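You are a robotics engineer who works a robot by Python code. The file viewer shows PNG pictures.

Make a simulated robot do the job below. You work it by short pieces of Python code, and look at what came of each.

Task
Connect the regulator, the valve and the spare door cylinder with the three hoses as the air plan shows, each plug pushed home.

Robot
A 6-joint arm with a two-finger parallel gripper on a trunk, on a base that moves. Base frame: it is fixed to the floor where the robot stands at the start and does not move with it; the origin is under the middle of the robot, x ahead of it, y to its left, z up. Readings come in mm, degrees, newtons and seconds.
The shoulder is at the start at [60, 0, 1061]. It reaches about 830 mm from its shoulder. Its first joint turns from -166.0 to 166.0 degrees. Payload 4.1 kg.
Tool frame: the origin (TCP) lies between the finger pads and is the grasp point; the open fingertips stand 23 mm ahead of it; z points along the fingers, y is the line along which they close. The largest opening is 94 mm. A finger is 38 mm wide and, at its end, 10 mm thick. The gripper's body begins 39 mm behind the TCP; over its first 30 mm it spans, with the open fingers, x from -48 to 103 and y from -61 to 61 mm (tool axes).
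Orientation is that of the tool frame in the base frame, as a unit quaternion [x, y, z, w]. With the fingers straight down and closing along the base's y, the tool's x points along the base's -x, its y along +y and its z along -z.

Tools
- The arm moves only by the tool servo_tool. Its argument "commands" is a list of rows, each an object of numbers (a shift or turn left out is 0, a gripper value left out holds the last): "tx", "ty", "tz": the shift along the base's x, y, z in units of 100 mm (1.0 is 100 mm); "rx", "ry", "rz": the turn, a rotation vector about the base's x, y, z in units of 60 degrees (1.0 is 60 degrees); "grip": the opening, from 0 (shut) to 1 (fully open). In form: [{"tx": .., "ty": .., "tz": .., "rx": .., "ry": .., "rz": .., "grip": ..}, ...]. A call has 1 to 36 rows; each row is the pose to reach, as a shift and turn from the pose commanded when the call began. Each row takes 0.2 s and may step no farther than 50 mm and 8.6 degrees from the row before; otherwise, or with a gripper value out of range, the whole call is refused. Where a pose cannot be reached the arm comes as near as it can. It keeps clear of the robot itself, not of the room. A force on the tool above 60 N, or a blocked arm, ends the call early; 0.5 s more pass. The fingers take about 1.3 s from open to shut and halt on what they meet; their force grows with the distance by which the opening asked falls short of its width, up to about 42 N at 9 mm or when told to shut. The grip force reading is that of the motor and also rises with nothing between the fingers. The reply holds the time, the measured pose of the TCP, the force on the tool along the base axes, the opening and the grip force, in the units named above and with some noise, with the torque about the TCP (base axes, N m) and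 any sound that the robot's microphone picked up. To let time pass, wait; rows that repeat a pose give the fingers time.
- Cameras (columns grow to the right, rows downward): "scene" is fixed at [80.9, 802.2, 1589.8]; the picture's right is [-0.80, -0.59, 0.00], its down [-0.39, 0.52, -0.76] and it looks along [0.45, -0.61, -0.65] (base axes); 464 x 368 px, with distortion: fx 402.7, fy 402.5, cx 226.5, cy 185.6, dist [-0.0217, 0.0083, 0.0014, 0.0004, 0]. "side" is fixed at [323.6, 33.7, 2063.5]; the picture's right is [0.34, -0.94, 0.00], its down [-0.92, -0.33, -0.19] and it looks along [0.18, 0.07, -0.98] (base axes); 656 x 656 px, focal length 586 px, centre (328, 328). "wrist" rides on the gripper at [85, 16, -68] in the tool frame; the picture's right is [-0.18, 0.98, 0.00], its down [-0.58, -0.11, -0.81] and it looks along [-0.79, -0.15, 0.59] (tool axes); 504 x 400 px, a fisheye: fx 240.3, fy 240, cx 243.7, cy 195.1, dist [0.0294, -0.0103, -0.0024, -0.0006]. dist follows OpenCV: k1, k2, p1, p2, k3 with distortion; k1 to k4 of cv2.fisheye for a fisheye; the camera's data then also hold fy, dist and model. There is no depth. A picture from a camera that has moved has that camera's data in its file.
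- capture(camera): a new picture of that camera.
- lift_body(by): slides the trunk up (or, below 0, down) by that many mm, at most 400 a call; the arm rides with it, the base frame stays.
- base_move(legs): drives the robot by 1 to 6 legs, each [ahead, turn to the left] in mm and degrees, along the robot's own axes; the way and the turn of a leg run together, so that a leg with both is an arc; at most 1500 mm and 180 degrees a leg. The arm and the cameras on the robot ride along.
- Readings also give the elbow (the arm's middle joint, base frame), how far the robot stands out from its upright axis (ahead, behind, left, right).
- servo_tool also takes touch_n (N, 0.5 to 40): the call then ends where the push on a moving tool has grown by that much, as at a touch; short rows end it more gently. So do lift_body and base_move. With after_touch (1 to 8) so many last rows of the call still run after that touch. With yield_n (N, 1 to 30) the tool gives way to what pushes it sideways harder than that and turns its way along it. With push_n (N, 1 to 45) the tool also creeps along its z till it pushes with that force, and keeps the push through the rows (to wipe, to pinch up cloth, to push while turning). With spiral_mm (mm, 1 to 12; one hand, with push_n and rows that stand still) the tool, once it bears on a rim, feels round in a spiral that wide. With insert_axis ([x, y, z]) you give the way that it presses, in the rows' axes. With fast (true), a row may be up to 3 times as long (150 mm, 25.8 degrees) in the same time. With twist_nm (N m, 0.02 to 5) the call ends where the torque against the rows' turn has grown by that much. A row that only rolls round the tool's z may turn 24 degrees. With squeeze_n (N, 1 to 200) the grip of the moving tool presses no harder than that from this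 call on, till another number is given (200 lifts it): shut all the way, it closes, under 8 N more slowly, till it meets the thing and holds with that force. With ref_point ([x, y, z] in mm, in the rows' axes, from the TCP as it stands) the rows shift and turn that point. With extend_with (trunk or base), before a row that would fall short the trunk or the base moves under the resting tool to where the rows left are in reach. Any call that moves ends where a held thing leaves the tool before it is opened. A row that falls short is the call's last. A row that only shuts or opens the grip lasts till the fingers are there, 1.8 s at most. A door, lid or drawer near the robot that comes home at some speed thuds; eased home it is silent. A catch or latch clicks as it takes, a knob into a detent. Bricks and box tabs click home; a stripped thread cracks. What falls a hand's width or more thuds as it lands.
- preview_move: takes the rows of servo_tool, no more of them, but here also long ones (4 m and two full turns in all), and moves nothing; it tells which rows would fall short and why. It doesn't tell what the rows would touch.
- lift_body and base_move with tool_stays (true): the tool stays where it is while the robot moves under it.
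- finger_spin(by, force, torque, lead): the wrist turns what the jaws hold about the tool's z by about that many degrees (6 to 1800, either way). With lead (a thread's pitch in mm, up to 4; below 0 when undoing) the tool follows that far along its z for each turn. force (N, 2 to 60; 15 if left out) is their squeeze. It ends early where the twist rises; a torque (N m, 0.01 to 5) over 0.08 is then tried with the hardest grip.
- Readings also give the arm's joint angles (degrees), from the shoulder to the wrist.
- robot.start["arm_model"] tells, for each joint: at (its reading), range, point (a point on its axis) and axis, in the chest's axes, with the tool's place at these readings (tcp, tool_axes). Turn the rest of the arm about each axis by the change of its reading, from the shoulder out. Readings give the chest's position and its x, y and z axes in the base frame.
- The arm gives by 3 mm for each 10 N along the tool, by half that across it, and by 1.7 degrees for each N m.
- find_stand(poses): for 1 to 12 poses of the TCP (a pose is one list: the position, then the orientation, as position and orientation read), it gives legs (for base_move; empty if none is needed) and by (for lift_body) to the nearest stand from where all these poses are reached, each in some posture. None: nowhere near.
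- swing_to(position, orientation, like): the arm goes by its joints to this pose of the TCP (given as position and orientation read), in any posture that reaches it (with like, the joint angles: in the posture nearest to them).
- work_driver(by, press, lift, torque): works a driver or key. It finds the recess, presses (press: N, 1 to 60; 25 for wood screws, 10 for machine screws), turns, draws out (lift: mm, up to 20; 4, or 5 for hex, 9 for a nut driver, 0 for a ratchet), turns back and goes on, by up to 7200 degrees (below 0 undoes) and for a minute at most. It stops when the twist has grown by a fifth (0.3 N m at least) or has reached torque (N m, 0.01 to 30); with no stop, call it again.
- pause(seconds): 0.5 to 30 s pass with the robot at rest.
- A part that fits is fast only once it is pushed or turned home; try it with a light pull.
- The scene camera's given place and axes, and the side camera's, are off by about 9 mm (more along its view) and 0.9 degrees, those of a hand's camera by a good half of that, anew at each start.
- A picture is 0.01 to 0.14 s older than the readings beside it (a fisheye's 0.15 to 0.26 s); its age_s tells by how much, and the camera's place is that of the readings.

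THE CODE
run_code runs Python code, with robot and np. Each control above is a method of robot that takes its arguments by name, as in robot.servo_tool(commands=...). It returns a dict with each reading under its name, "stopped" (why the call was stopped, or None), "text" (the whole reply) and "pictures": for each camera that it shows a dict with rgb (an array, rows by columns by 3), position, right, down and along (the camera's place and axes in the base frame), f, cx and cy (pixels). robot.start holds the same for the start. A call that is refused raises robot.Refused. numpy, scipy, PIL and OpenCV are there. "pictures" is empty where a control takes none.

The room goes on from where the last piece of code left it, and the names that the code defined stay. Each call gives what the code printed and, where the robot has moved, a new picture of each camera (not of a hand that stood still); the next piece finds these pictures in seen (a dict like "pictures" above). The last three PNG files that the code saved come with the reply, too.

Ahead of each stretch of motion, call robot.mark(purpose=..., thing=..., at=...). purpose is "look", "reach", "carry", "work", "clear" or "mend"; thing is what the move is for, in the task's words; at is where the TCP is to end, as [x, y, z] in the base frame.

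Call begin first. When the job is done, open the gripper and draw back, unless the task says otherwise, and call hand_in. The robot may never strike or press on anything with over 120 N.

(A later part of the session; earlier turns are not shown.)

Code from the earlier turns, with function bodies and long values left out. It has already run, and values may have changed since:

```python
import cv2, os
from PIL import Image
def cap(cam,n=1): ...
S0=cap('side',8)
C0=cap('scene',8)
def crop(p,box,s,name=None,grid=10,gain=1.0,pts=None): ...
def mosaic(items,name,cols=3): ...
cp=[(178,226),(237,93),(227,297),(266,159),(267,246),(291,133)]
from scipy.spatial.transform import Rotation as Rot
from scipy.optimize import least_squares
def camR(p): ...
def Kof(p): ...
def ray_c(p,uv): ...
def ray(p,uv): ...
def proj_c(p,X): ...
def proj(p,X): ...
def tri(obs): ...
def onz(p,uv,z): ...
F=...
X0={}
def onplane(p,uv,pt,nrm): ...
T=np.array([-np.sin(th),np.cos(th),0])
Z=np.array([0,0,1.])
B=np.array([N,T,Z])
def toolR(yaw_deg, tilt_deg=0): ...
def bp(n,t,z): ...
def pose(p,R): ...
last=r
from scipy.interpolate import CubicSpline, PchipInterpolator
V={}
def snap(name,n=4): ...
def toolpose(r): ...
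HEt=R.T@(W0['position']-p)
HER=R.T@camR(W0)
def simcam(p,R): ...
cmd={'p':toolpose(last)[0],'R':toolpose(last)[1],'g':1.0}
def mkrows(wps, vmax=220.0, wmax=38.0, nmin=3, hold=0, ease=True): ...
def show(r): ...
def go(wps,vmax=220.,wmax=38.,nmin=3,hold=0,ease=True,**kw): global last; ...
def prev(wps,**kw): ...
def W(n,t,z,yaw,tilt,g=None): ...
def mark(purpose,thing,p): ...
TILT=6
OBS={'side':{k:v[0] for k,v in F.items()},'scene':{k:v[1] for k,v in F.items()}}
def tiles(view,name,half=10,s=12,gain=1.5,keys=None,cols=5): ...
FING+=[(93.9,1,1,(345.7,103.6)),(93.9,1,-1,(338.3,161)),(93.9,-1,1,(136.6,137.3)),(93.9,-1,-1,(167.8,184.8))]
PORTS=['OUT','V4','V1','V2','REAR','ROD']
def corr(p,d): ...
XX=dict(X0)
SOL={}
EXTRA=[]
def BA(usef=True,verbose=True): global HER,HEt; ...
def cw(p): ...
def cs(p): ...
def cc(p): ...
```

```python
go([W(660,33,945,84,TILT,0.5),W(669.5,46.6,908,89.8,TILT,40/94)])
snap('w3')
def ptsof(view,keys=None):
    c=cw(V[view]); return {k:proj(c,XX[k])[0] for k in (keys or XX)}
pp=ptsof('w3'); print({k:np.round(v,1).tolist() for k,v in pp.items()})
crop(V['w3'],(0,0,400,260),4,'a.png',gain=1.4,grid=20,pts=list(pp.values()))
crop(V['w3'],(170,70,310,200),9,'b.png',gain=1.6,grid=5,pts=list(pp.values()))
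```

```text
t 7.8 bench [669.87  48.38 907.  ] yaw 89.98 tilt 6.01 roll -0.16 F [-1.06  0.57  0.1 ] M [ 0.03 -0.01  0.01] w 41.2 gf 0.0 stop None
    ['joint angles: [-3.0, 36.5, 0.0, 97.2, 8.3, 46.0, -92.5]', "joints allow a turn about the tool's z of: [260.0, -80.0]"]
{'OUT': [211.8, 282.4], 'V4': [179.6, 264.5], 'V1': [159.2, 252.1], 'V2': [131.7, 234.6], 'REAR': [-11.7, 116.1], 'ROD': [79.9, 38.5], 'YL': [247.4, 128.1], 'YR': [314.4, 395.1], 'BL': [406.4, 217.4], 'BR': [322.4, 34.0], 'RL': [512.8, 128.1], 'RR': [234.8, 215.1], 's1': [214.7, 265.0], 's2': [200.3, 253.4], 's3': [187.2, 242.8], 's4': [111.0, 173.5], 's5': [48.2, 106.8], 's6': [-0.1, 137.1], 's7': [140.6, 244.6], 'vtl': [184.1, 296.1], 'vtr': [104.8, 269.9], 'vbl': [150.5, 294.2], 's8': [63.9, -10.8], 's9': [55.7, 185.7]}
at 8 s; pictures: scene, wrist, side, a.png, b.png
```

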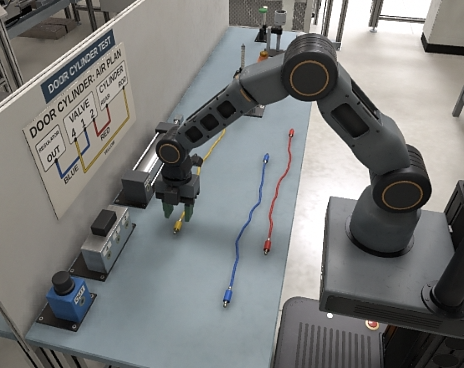

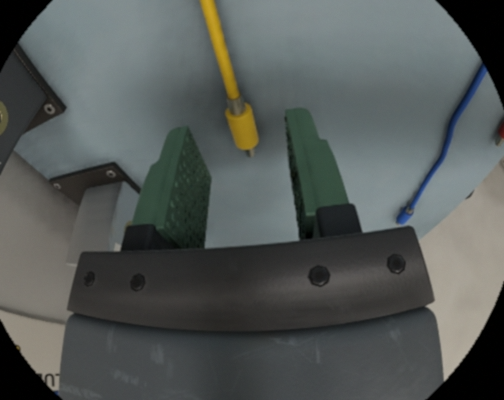

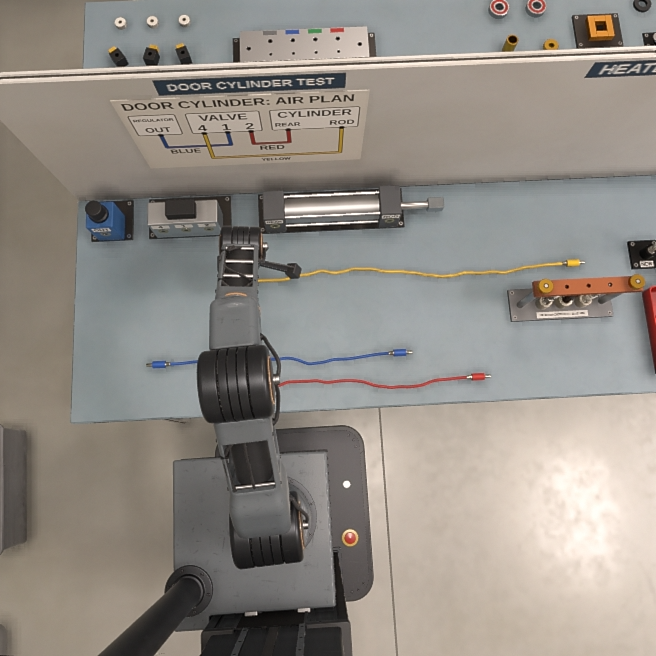

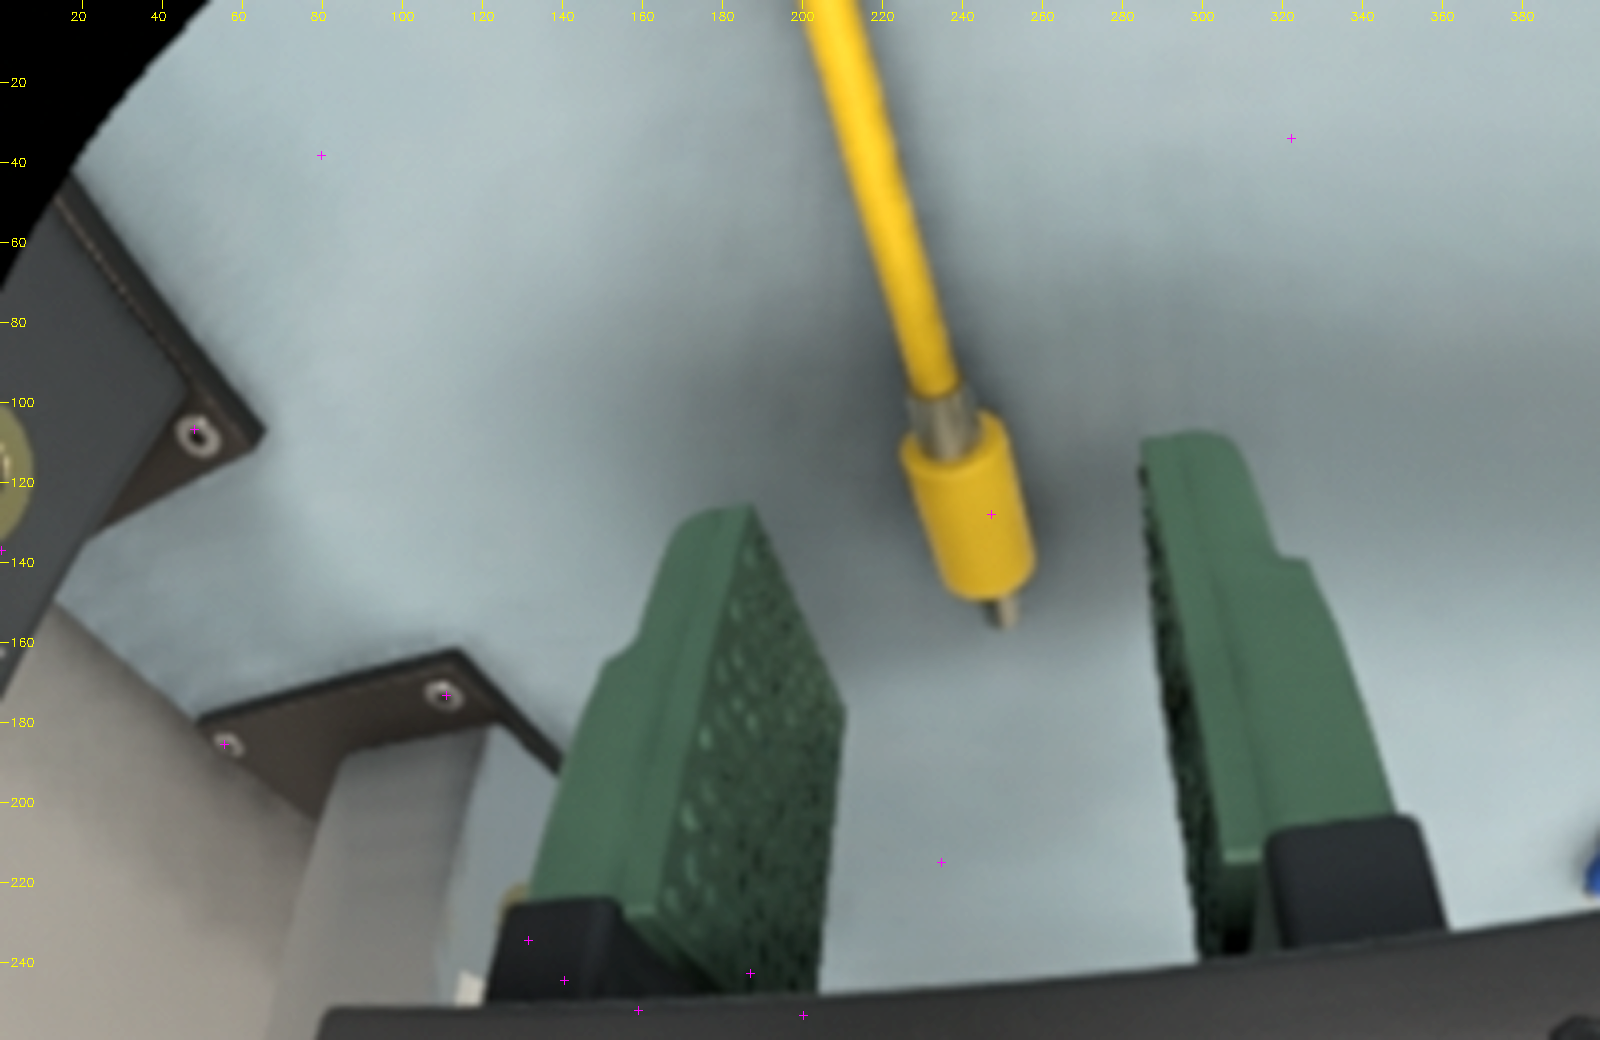

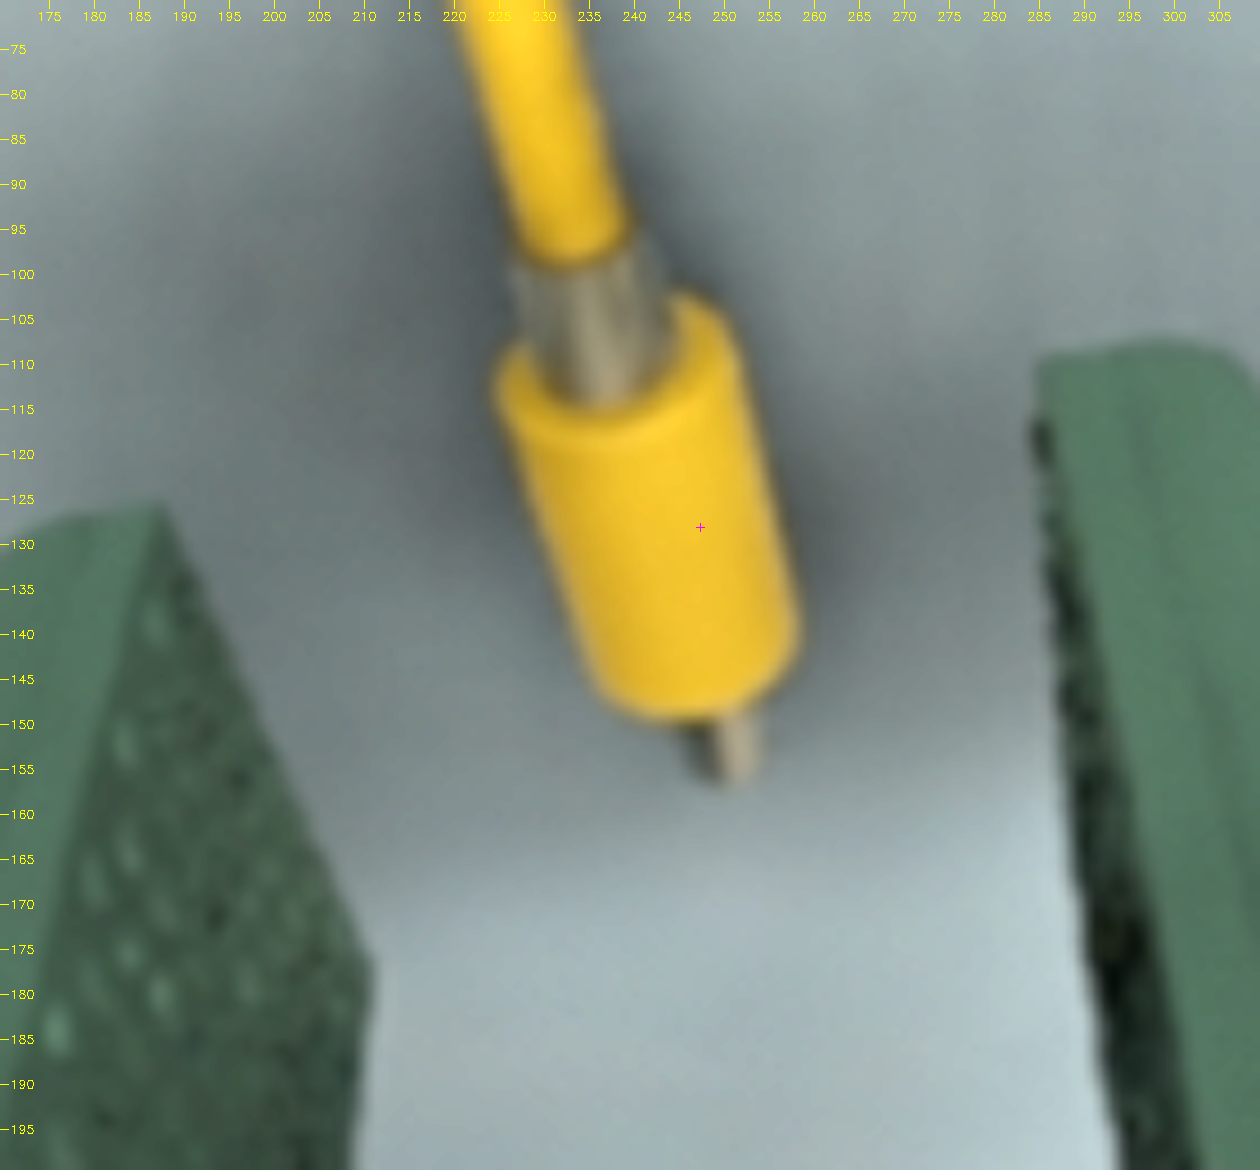

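```python
C1=cap('scene',6); S1=cap('side',6)
mosaic([crop(C,(x-16,y-18,x+16,y+18),10,grid=5) for C in (C0,C1) for x,y in [cp[0],cp[2],cp[4],cp[3]]],'a.png',4)
OBS['w3']={'s5':(49.0,108.3),'s4':(110.3,173.4),'s9':(56.3,185.8),'BL':(404.3,215.5)}
FING+=[(41.2,1,1,(284.8,109.3)),(41.2,-1,1,(187.4,125.2)),(41.2,-1,-1,(211.2,177.3))]
tiles('w3','b.png',half=14)
BA()
def plug_circles(c,yaw,pitch=0,L=27.5,D=15.5):
    a=np.radians(23.3+yaw); b=np.radians(pitch); f=np.array([np.cos(a)*np.cos(b),np.sin(a)*np.cos(b),np.sin(b)]); u=np.array([-np.sin(a),np.cos(a),0]); v=np.cross(f,u)
    ph=np.linspace(0,2*np.pi,48,endpoint=False); ring=np.outer(np.cos(ph),u)+np.outer(np.sin(ph),v)
    return [c+f*s+ring*r for s,r in [(-L/2,D/2),(L/2,D/2),(L/2+13,3),(-L/2-9.5,4.7)]]
def overlay(view,c,curves,box,s,name=None,gain=1.5):
    im=crop(view,box,s,None,grid=10,gain=gain); x0,y0=max(int(round(box[0])),0),max(int(round(box[1])),0)
    for cu in curves:
        q=(proj(c,cu)-[x0,y0]+0.5)*s
        cv2.polylines(im,[np.round(q).astype(np.int32)],True,(255,0,255),1,cv2.LINE_AA)
    if name: Image.fromarray(im).save(name)
    return im
c3=cw(V['w3']); X=onz(c3,(242,125),XX['YL'][2]); print(B@X)
overlay(V['w3'],c3,plug_circles(X,90),(205,80,280,170),12,'c.png')
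```

```text
cost 29.10739686966669 he [ 0.19 -0.01 10.33  0.02 -0.4   0.25] +- [0.36 0.65 1.15 0.12 0.17 0.12] side [-0.95 -3.11 -5.22  0.33  0.48 -0.54] scene [  3.75   1.05 -19.26  -0.25  -0.38  -0.2 ] fing [ 0.99 -0.59  0.  ] fs -0.0005
cam in tool [ 76.36  15.37 -62.31]
OUT [778.86 338.2  893.93] [1.21 1.88 1.35]
V4 [778.75 216.75 894.2 ] [0.94 1.58 1.34]
V1 [778.88 168.56 893.95] [0.86 1.48 1.34]
V2 [778.77 120.57 894.12] [0.79 1.4  1.34]
REAR [778.92 -19.67 894.16] [0.77 1.24 1.35]
ROD [ 778.88 -263.12  893.88] [1.22 1.36 1.37]
YL [671.47  63.14 857.33] [0.68 1.17 1.36]
YR [ 676.91 -660.16  857.23] [2.51 2.27 1.41]
BL [500.54 234.47 857.06] [1.11 1.23 1.26]
BR [ 499.99 -267.99  857.12] [1.18 0.95 1.4 ]
RL [440.27  75.18 857.11] [1.09 1.2  1.4 ]
RR [ 440.81 -427.35  857.07] [1.64 1.27 1.41]
s4 [786.42  85.79 855.21] [0.8  1.53 1.44]
side {'OUT': [-0.1, 0.0], 'V4': [-0.1, 0.0], 'V1': [-0.1, 0.0], 'V2': [-0.0, -0.0], 'REAR': [0.1, -0.2], 'ROD': [-0.0, 0.0], 'YL': [0.0, 0.0], 'YR': [0.1, -0.0], 'BL': [-0.0, 0.1], 'BR': [-0.1, -0.1], 'RL': [-0.1, -0.1], 'RR': [0.0, -0.1], 's1': [0.1, -0.1], 's2': [0.1, 0.3], 's3': [-0.0, -0.1], 's4': [0.4, 0.3], 's5': [0.0, 0.2], 's6': [0.2, 0.0], 's7': [-0.0, -0.2], 'vtl': [-0.0, -0.2], 'vtr': [-0.1, -0.1], 'vbl': [0.1, 0.4], 's8': [0.0, 0.1], 's9': [0.1, 0.2]}
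scene {'OUT': [-0.1, -0.2], 'V4': [-0.0, 0.0], 'V1': [0.1, -0.1], 'V2': [0.0, 0.2], 'REAR': [0.1, -0.1], 'ROD': [0.0, -0.4], 'YL': [-0.0, 0.3], 'YR': [-0.0, 0.4], 'BL': [0.1, 0.1], 'BR': [-0.2, -0.0], 'RL': [0.2, -0.1], 'RR': [-0.1, -0.0], 's1': [0.1, 0.2], 's2': [-0.1, 0.1], 's3': [0.1, 0.1], 's4': [-1.0, -0.0], 's5': [-0.1, 0.1], 's6': [-0.1, 0.3], 's7': [0.2, 0.1], 'vtl': [0.2, 0.1], 'vtr': [0.3, 0.1], 'vbl': [-0.4, -0.1]}
w0 {'RR': [0.2, 0.1], 'BR': [0.1, 0.1], 'YL': [-0.1, -0.3], 'REAR': [-0.1, -0.1], 'V2': [-0.3, 0.1], 'V1': [0.2, 0.0], 's5': [0.4, -0.2], 's4': [0.2, -0.1]}
w1 {'YL': [-0.4, -0.5], 'ROD': [0.1, 0.1], 'V2': [0.1, 0.1], 'V1': [0.1, 0.1], 'V4': [0.0, 0.0], 'OUT': [0.1, -0.1], 's8': [0.0, 0.1], 's4': [-0.2, -0.1], 's2': [-0.3, -0.0], 'BR': [-0.2, -0.3], 'RR': [-0.3, -0.3]}
w2 {'YL': [-0.1, 0.4], 'REAR': [0.1, -0.0], 'V2': [-0.0, -0.0], 'V1': [-0.1, -0.1], 'V4': [-0.1, -0.1], 'OUT': [0.1, -0.1], 's5': [0.3, 0.3], 's4': [-0.0, 0.1], 's9': [0.4, 0.2], 'vtr': [-0.1, 0.0], 'ROD': [0.1, -0.1], 'BL': [-0.6, -0.2], 's2': [-0.0, 0.4]}
w3 {'s5': [-0.2, -0.2], 's4': [0.1, -0.0], 's9': [-0.2, 0.0], 'BL': [0.2, 0.5]}
fing [[-0.2, -0.1], [-0.0, 1.3], [0.7, -0.5], [0.2, -1.1], [0.2, 0.0], [-0.4, 0.2], [-0.5, 0.4]]
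[672.59  60.58 857.33]
at 8 s; pictures: a.png, b.png, c.png
```

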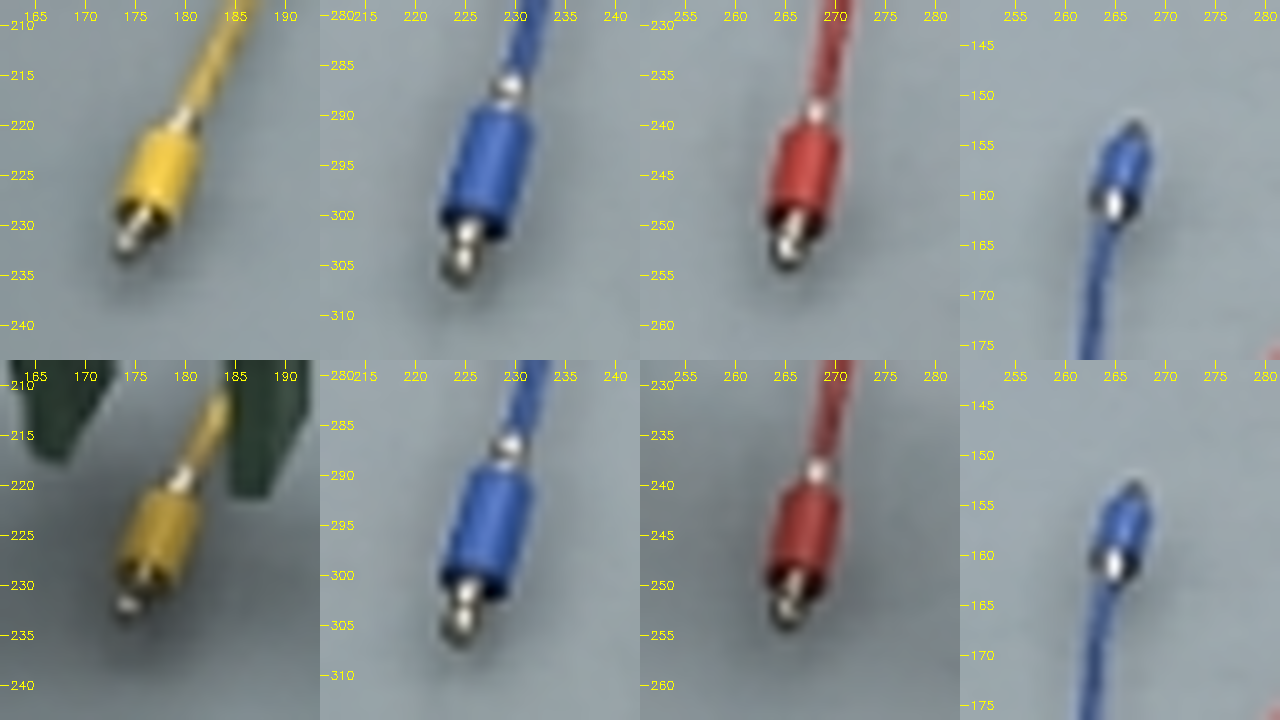

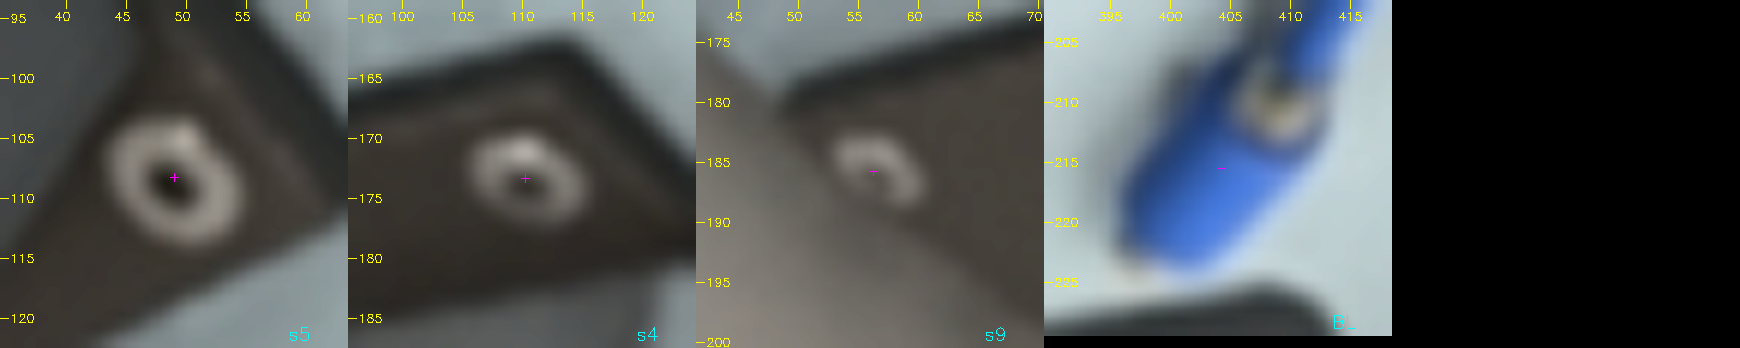

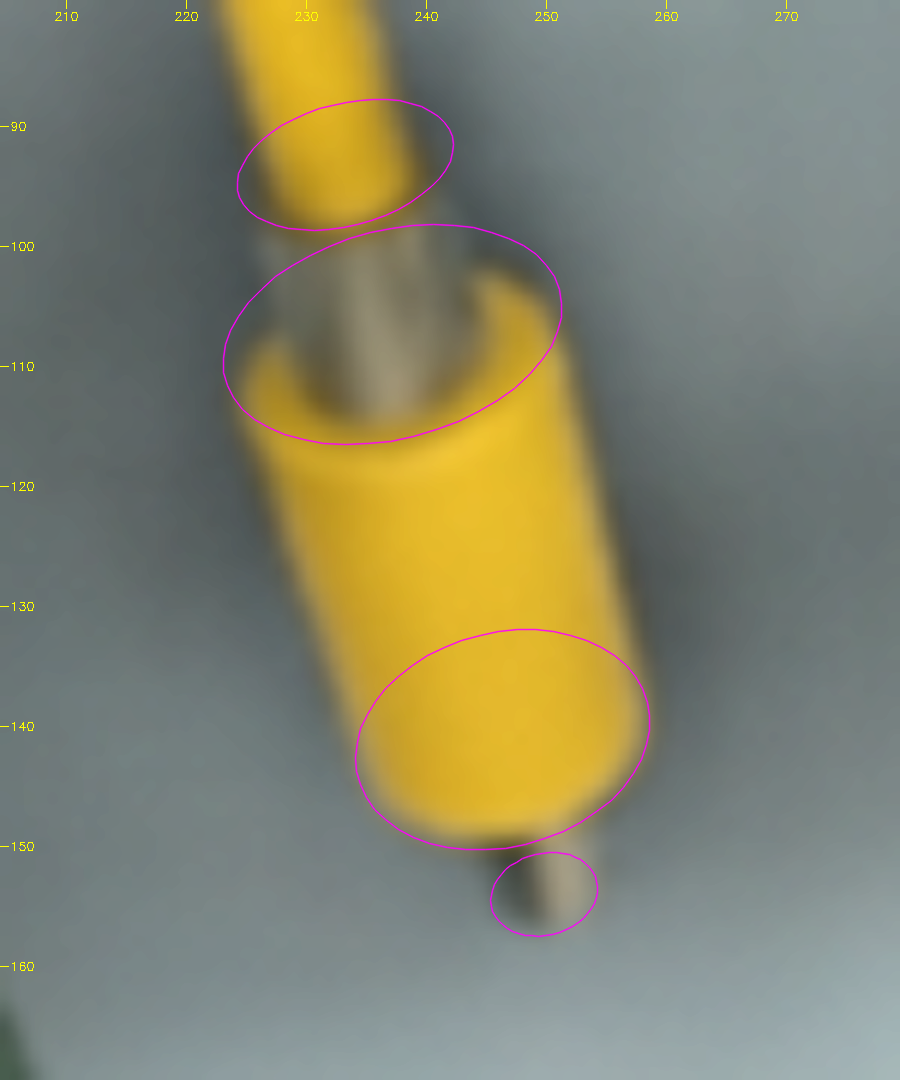

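```python
OBS['w3']['YL']=(242.2,125.4); OBS['w3']['s4']=(110.5,173.5); OBS['w3']['s9']=(56.6,185.9); OBS['scene'].pop('s4')
BA()
c3=cw(V['w3'])
overlay(V['w3'],c3,plug_circles(XX['YL'],90,L=26,D=15),(205,80,280,170),12,'c.png')
p,R=toolpose(last); w=41.2/2
cur=[np.array([[19,s*w,23],[-19,s*w,23],[-19,s*(w+10),23],[19,s*(w+10),23]])@R.T+p for s in (1,-1)]
overlay(C1,cc(C1),cur+plug_circles(XX['YL'],90,L=26,D=15),(150,185,210,245),16,'a.png')
print(B@(V['w3']['position']-camR(V['w3'])@HER.T@HEt),B@cmd['p'])
```

```text
cost 32.015212424373225 he [ 0.3  -0.08 10.92  0.03 -0.46  0.26] +- [0.36 0.65 1.13 0.12 0.17 0.12] side [-0.86 -2.88 -6.47  0.35  0.47 -0.53] scene [  3.66   1.76 -20.53  -0.25  -0.39  -0.16] fing [ 0.85 -0.68  0.02] fs -0.0012
cam in tool [ 75.91  15.39 -61.9 ]
OUT [779.7  338.95 893.14] [1.19 1.8  1.31]
V4 [779.56 217.28 893.42] [0.91 1.51 1.31]
V1 [779.67 169.   893.17] [0.82 1.42 1.3 ]
V2 [779.55 120.93 893.34] [0.75 1.34 1.31]
REAR [779.66 -19.54 893.4 ] [0.71 1.2  1.31]
ROD [ 779.56 -263.5   893.18] [1.16 1.34 1.34]
YL [672.78  63.01 855.72] [0.47 1.02 1.24]
YR [ 677.49 -661.34  855.97] [2.46 2.27 1.33]
BL [500.77 235.29 856.11] [1.12 1.18 1.2 ]
BR [ 500.32 -268.27  855.88] [1.16 0.94 1.32]
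RL [440.48  75.52 855.86] [1.1  1.17 1.32]
RR [ 440.94 -427.98  855.82] [1.62 1.26 1.33]
s4 [787.62  86.79 854.18] [0.81 1.53 1.43]
side {'OUT': [-0.0, 0.0], 'V4': [-0.1, 0.0], 'V1': [-0.1, 0.0], 'V2': [-0.0, -0.0], 'REAR': [0.1, -0.2], 'ROD': [0.0, 0.1], 'YL': [0.3, -0.2], 'YR': [0.1, -0.0], 'BL': [-0.1, 0.1], 'BR': [-0.1, -0.1], 'RL': [-0.1, -0.1], 'RR': [0.0, -0.1], 's1': [0.1, -0.1], 's2': [0.1, 0.3], 's3': [0.0, -0.1], 's4': [0.1, 0.1], 's5': [-0.1, 0.2], 's6': [0.2, 0.0], 's7': [0.0, -0.2], 'vtl': [-0.0, -0.2], 'vtr': [-0.1, -0.1], 'vbl': [0.1, 0.4], 's8': [0.0, 0.1], 's9': [-0.0, 0.2]}
scene {'OUT': [-0.1, -0.2], 'V4': [-0.0, 0.0], 'V1': [0.1, -0.1], 'V2': [0.0, 0.1], 'REAR': [0.1, -0.1], 'ROD': [0.0, -0.5], 'YL': [-0.2, 0.4], 'YR': [-0.1, 0.4], 'BL': [0.1, 0.2], 'BR': [-0.3, -0.0], 'RL': [0.1, -0.1], 'RR': [-0.1, -0.0], 's1': [0.1, 0.2], 's2': [-0.1, 0.1], 's3': [0.1, 0.1], 's5': [-0.1, 0.1], 's6': [-0.1, 0.3], 's7': [0.2, 0.2], 'vtl': [0.2, 0.1], 'vtr': [0.2, 0.1], 'vbl': [-0.4, -0.1]}
w0 {'RR': [0.2, 0.1], 'BR': [0.1, 0.1], 'YL': [-0.4, -0.3], 'REAR': [-0.1, -0.1], 'V2': [-0.3, 0.1], 'V1': [0.2, 0.0], 's5': [0.5, -0.2], 's4': [0.3, -0.1]}
w1 {'YL': [-0.7, -0.4], 'ROD': [0.1, 0.1], 'V2': [0.1, 0.1], 'V1': [0.1, 0.1], 'V4': [0.0, 0.0], 'OUT': [0.1, -0.1], 's8': [0.0, 0.1], 's4': [-0.0, -0.1], 's2': [-0.3, -0.0], 'BR': [-0.2, -0.3], 'RR': [-0.3, -0.3]}
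w2 {'YL': [-0.9, 0.2], 'REAR': [0.1, -0.0], 'V2': [-0.0, -0.0], 'V1': [-0.1, -0.1], 'V4': [-0.1, -0.1], 'OUT': [0.1, -0.1], 's5': [0.4, 0.4], 's4': [0.2, 0.2], 's9': [0.5, 0.3], 'vtr': [-0.1, 0.0], 'ROD': [0.1, -0.1], 'BL': [-0.5, -0.3], 's2': [-0.0, 0.4]}
w3 {'s5': [-0.3, -0.3], 's4': [-0.2, -0.1], 's9': [-0.3, -0.2], 'BL': [0.1, 0.2], 'YL': [0.3, 0.5]}
fing [[-0.1, -0.1], [0.1, 1.2], [0.6, -0.4], [0.1, -1.1], [-0.0, 0.0], [-0.3, 0.2], [-0.4, 0.4]]
[670.55  48.52 906.73] [669.5  46.6 908. ]
at 8 s; pictures: c.png, a.png
```

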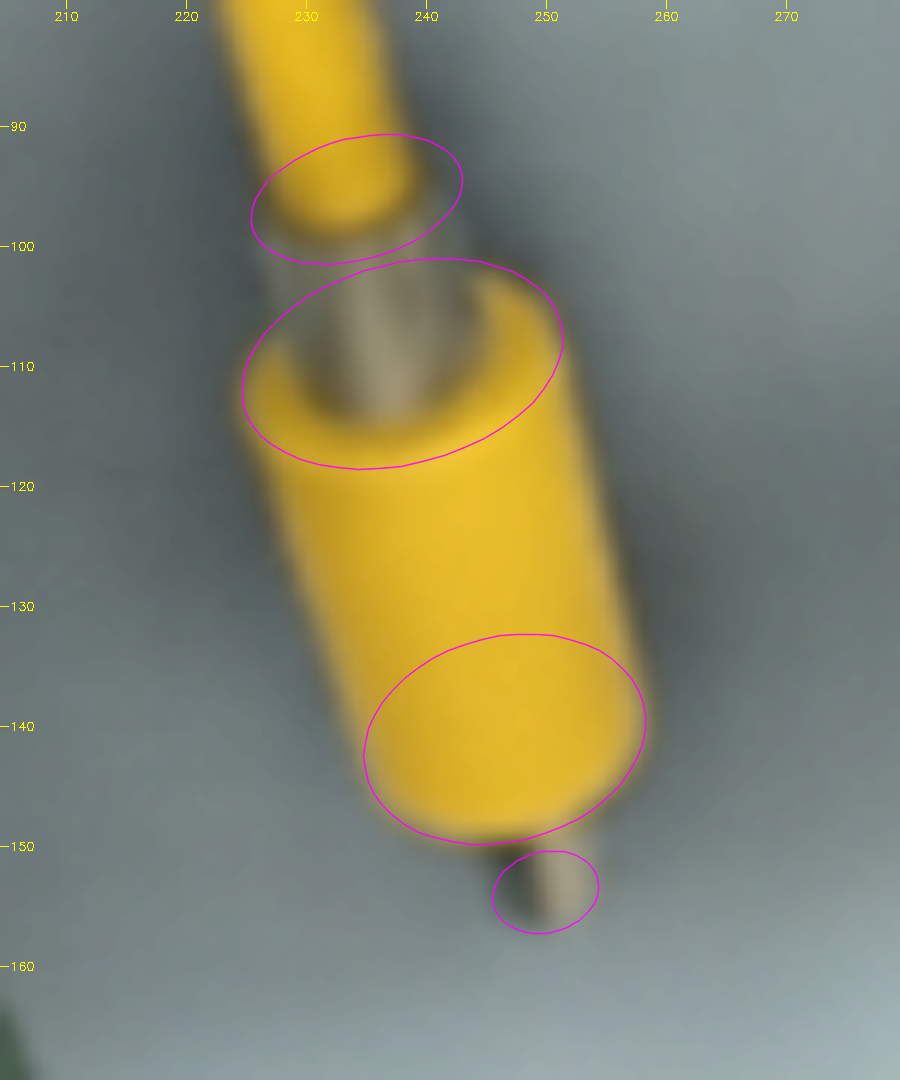

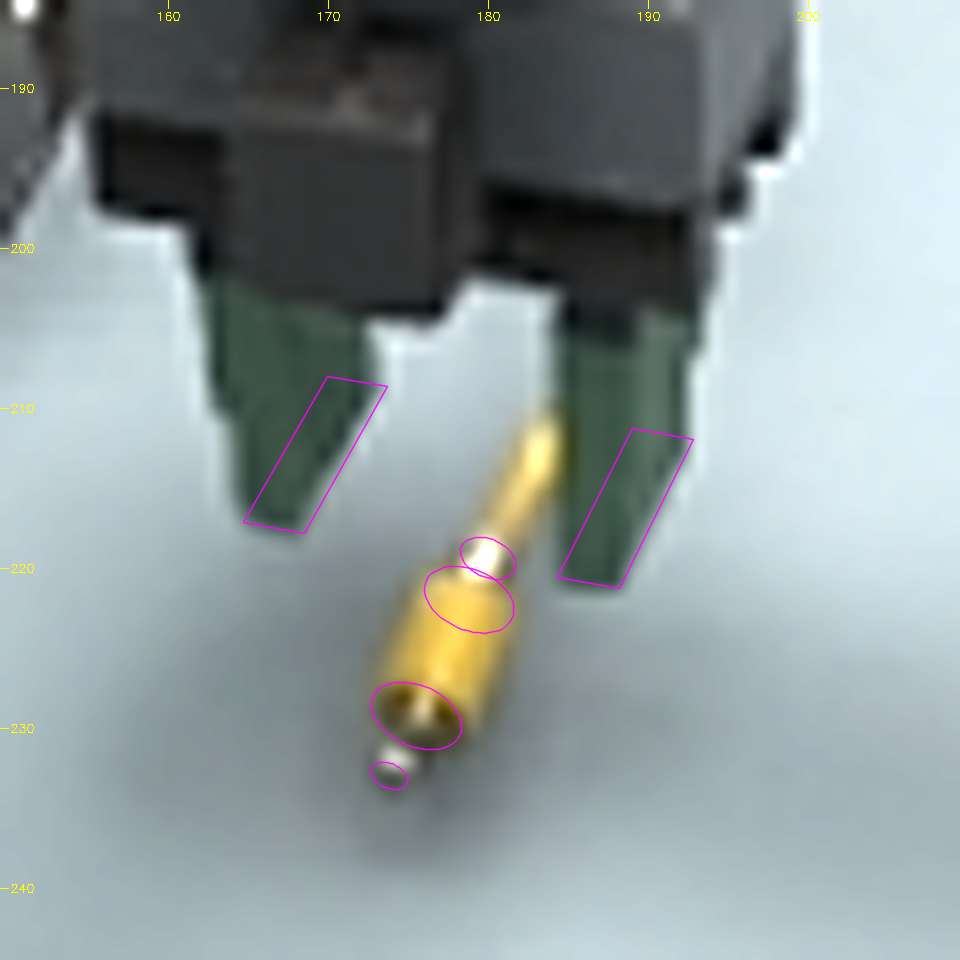

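```python
def sync():
    cmd['p']=toolpose(last)[0]
sync(); TILT=4
rows,(p,R,g)=mkrows([W(672.8,50.4,880,89.9,TILT,32/94)],vmax=60,nmin=4)
r0=dict(rows[-1])
for i in range(1,8):
    q=dict(r0); q['tz']-=0.0125*i; rows.append(q)
up=dict(rows[-1]); up['tz']+=0.015; rows.append(up)
last=robot.servo_tool(commands=rows,touch_n=2.5,after_touch=1); cmd.update(R=R,g=g); sync(); show(last); print(last['text'])
snap('w4'); c=cw(V['w4'])
overlay(V['w4'],c,plug_circles(XX['YL'],90,L=26,D=15),(180,90,320,210),8,'c.png')
```

```text
t 11.1 bench [672.26  50.4  873.9 ] yaw 90.05 tilt 4.13 roll -0.03 F [-0.58 -0.08  0.4 ] M [-0.02 -0.    0.01] w 31.3 gf 0.1 stop stopped in row 13: the force on the tool changed by as much as was asked; the commanded pose now lies on the row's line, as far along as the tool got
    ['joint angles: [-3.9, 40.9, 0.0, 96.2, 6.2, 42.8, -90.4]', "joints allow a turn about the tool's z of: [260.0, -80.0]", "stopped in row 13: the force on the tool changed by as much as was asked; the commanded pose now lies on the row's line, as far along as the tool got"]
time: 11.1
position: [597.5, 312.2, 873.9]
orientation: [0.835, -0.549, -0.03, -0.02]
contact_force: [-0.5, -0.3, 0.4]
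moment: [-0.02, -0.01, 0.01]
width: 31.3
grip_force: 0.1
joint angles: [-3.9, 40.9, 0.0, 96.2, 6.2, 42.8, -90.4]
elbow: [377.5, 182.7, 1272.7]
joints allow a turn about the tool's z of: [260.0, -80.0]
trunk travel left (down, up): [-491.0, 99.0]
robot x, y, heading: [116.0, 48.1, 23.7]
stands out: [594.0, 262.0, 276.0, 268.0]
chest position: [114.2, 50.5, 1060.9]
chest axes: [[0.9161, 0.401, 0.0], [-0.401, 0.9161, -0.0001], [0.0, 0.0001, 1.0]]
stopped in row 13: the force on the tool changed by as much as was asked; the commanded pose now lies on the row's line, as far along as the tool got
at 11 s; pictures: scene, wrist, side, c.png
```

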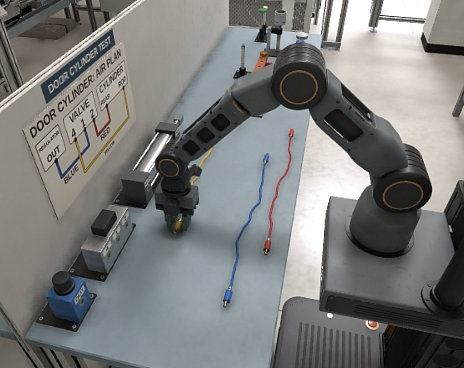

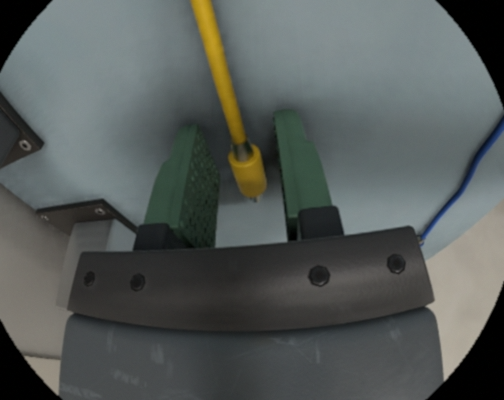

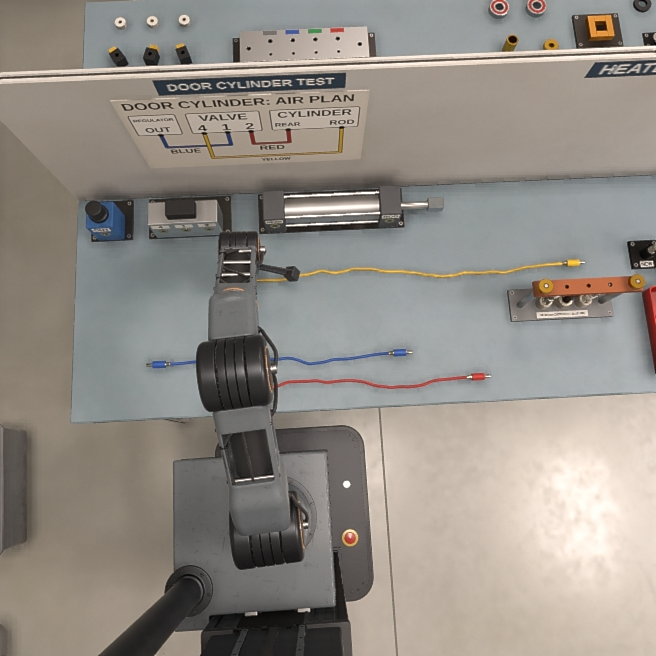

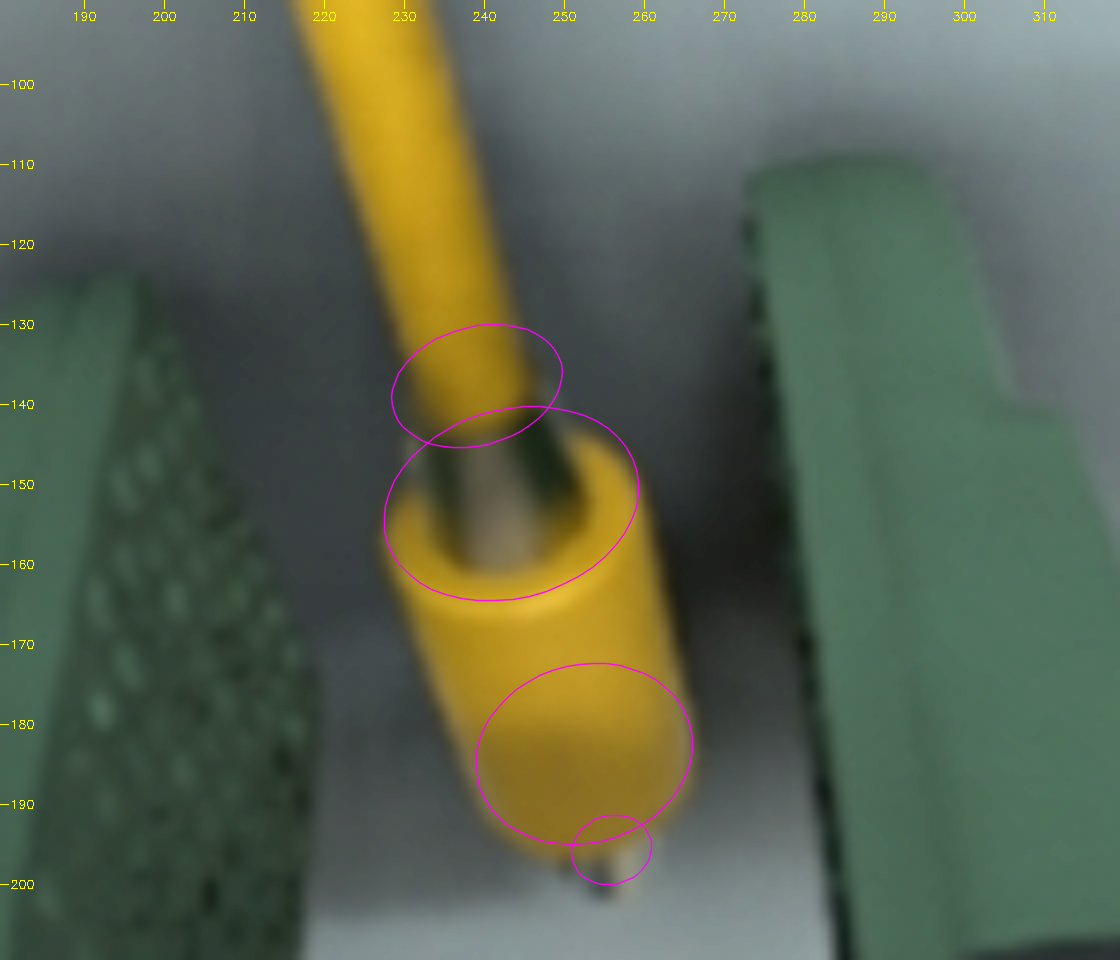

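```python
pp=ptsof('w4',['YL','s4','s5','s9']); print(pp)
OBS['w4']={'YL':tuple(pp['YL']+[0.2,1.7]),'s5':(25.3,145.4),'s4':(100.2,211.6),'s9':(44.3,217.6)}
tiles('w4','b.png',half=14)
def grip(g,**kw):
    global last
    last=robot.servo_tool(commands=[{'grip':float(g)}],**kw); cmd['g']=g; show(last)
grip(0)
snap('g1'); G1=toolpose(last)
overlay(V['g1'],cw(V['g1']),plug_circles(XX['YL'],90,L=26,D=15),(180,90,320,210),8,'c.png')
```

```text
{'YL': array([248.18, 168.92]), 's4': array([101.39, 209.67]), 's5': array([ 27.38, 144.02]), 's9': array([ 46.32, 216.62])}
t 11.8 bench [672.34  50.58 873.9 ] yaw 90.05 tilt 4.13 roll -0.03 F [ 0.91 -0.17 -0.4 ] M [0.03 0.02 0.02] w 13.1 gf 41.6 stop None
    ['mean force: [-0.03, 0.09, 0.23]', 'joint angles: [-3.9, 40.9, 0.0, 96.2, 6.2, 42.8, -90.4]', "joints allow a turn about the tool's z of: [260.0, -80.0]"]
at 12 s; pictures: scene, wrist, side, b.png, c.png
```

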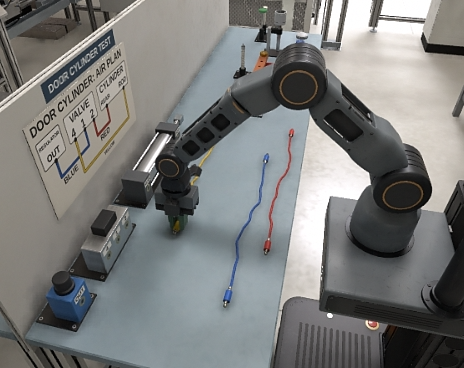

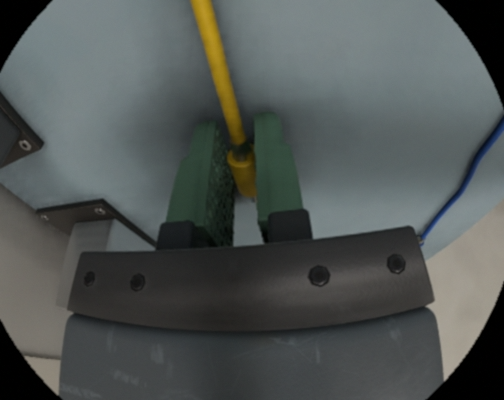

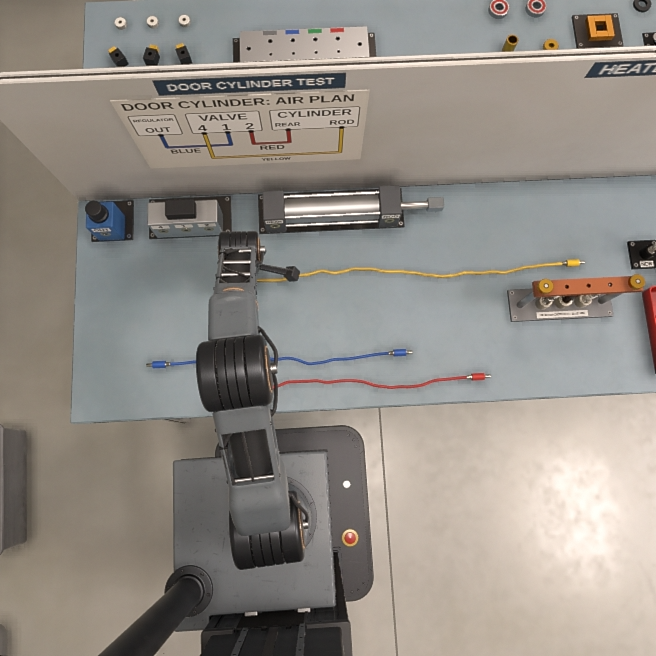

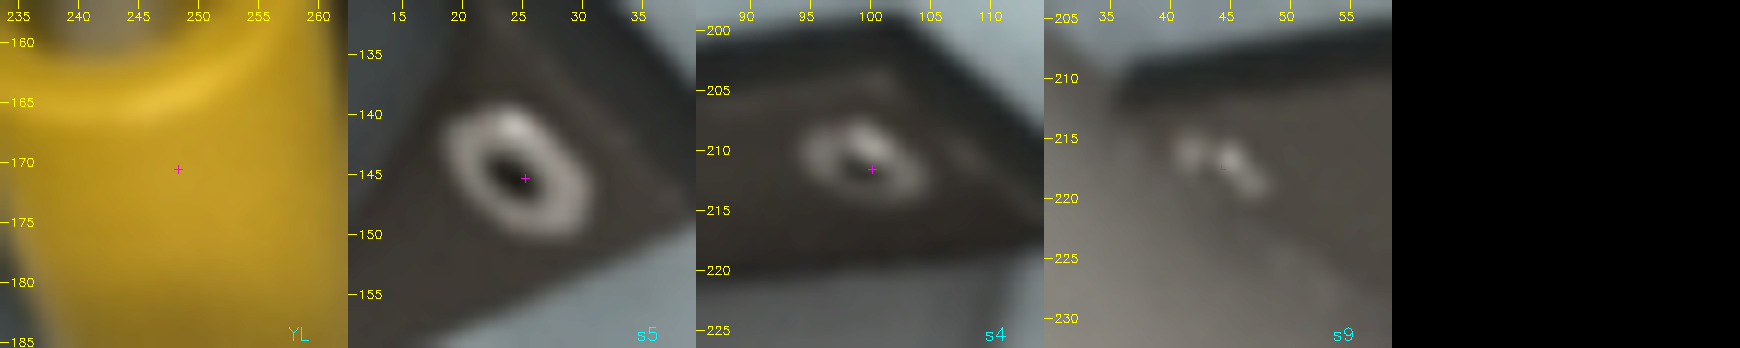

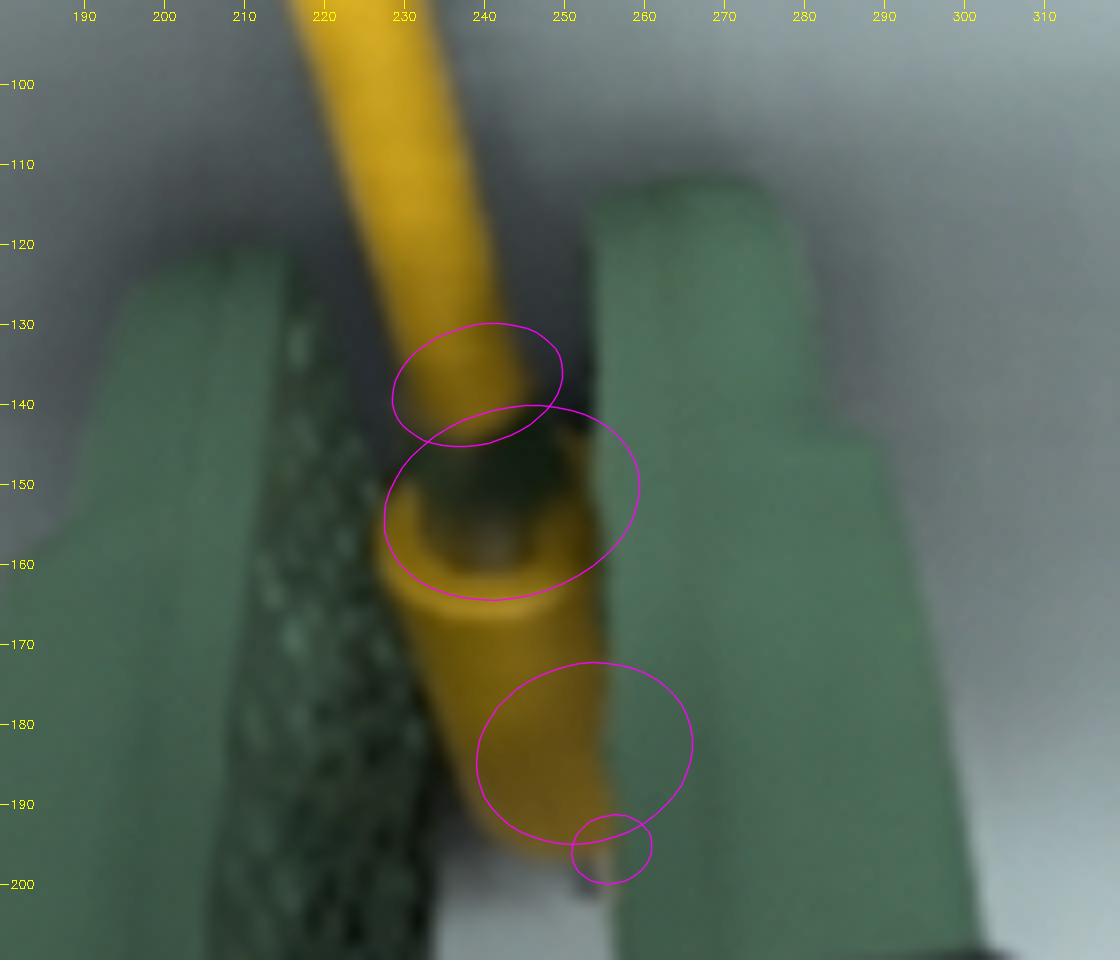

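```python
OBS['w4'].update({'s5':(24.3,144.9),'s4':(99.5,211.3),'s9':(44.1,217.8)})
BA(verbose=False)
def truepose(q):
    R=camR(q)@HER.T; return q['position']-R@HEt,R
p,R=truepose(V['g1']); held=R.T@(XX['YL']-p); print('held',held, B@p)
zt=XX['V4'][2]+(p[2]-XX['YL'][2]); tt=T@XX['V4']; print(tt,zt)
mark('carry','yellow hose plug to valve port 4',bp(752,tt,zt))
go([W(675,70,903,86,TILT),W(688,175,916,42,TILT),W(722,tt,zt,0,TILT)],vmax=170)
snap('w5'); pp=ptsof('w5'); c=cw(V['w5']); p,R=truepose(V['w5']); print(B@p)
crop(V['w5'],(60,90,440,260),4,'a.png',gain=1.4,grid=20,pts=list(pp.values()))
overlay(V['w5'],c,plug_circles(p+R@held,0,L=26,D=15),(180,110,320,250),8,'c.png')
```

```text
cost 39.3209081815244 he [ 0.69 -0.23 11.53  0.01 -0.48  0.26] +- [0.35 0.64 1.11 0.12 0.17 0.12] side [-1.55 -3.24 -3.5   0.34  0.5  -0.51] scene [  3.12   1.6  -17.13  -0.23  -0.36  -0.15] fing [ 0.79 -0.71 -0.04] fs -0.0018
cam in tool [ 75.8   15.37 -61.71]
OUT [779.07 337.42 893.94] [1.14 1.73 1.24]
V4 [778.91 216.18 894.21] [0.86 1.46 1.24]
V1 [779.   168.08 893.96] [0.77 1.37 1.24]
V2 [778.87 120.18 894.13] [0.69 1.3  1.24]
REAR [778.93 -19.76 894.18] [0.65 1.17 1.25]
ROD [ 778.8  -262.99  893.89] [1.11 1.32 1.28]
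YL [672.21  62.52 856.8 ] [0.4  0.98 1.16]
YR [ 676.87 -659.69  856.91] [2.42 2.22 1.27]
BL [501.29 234.23 856.91] [1.08 1.17 1.16]
BR [ 500.39 -267.78  856.8 ] [1.14 0.92 1.26]
RL [440.94  75.06 856.79] [1.08 1.16 1.26]
RR [ 441.11 -427.    856.75] [1.6  1.23 1.27]
s4 [786.74  85.98 855.38] [0.71 1.47 1.3 ]
held [-11.34   0.71  18.57] [672.94  49.85 874.49]
216.18170552974482 911.8997366789009
t 15.5 bench [721.69 215.73 912.3 ] yaw -0.11 tilt 4.27 roll -0.29 F [ 0.03 -0.45 -0.8 ] M [ 0.03 -0.01  0.02] w 13.0 gf 42.2 stop None
    ['joint angles: [-22.1, 49.3, 0.0, 72.7, -2.3, 54.3, 23.6]', "joints allow a turn about the tool's z of: [150.0, -190.0]"]
[721.26 215.9  912.18]
at 15 s; pictures: scene, wrist, side, a.png, c.png
```

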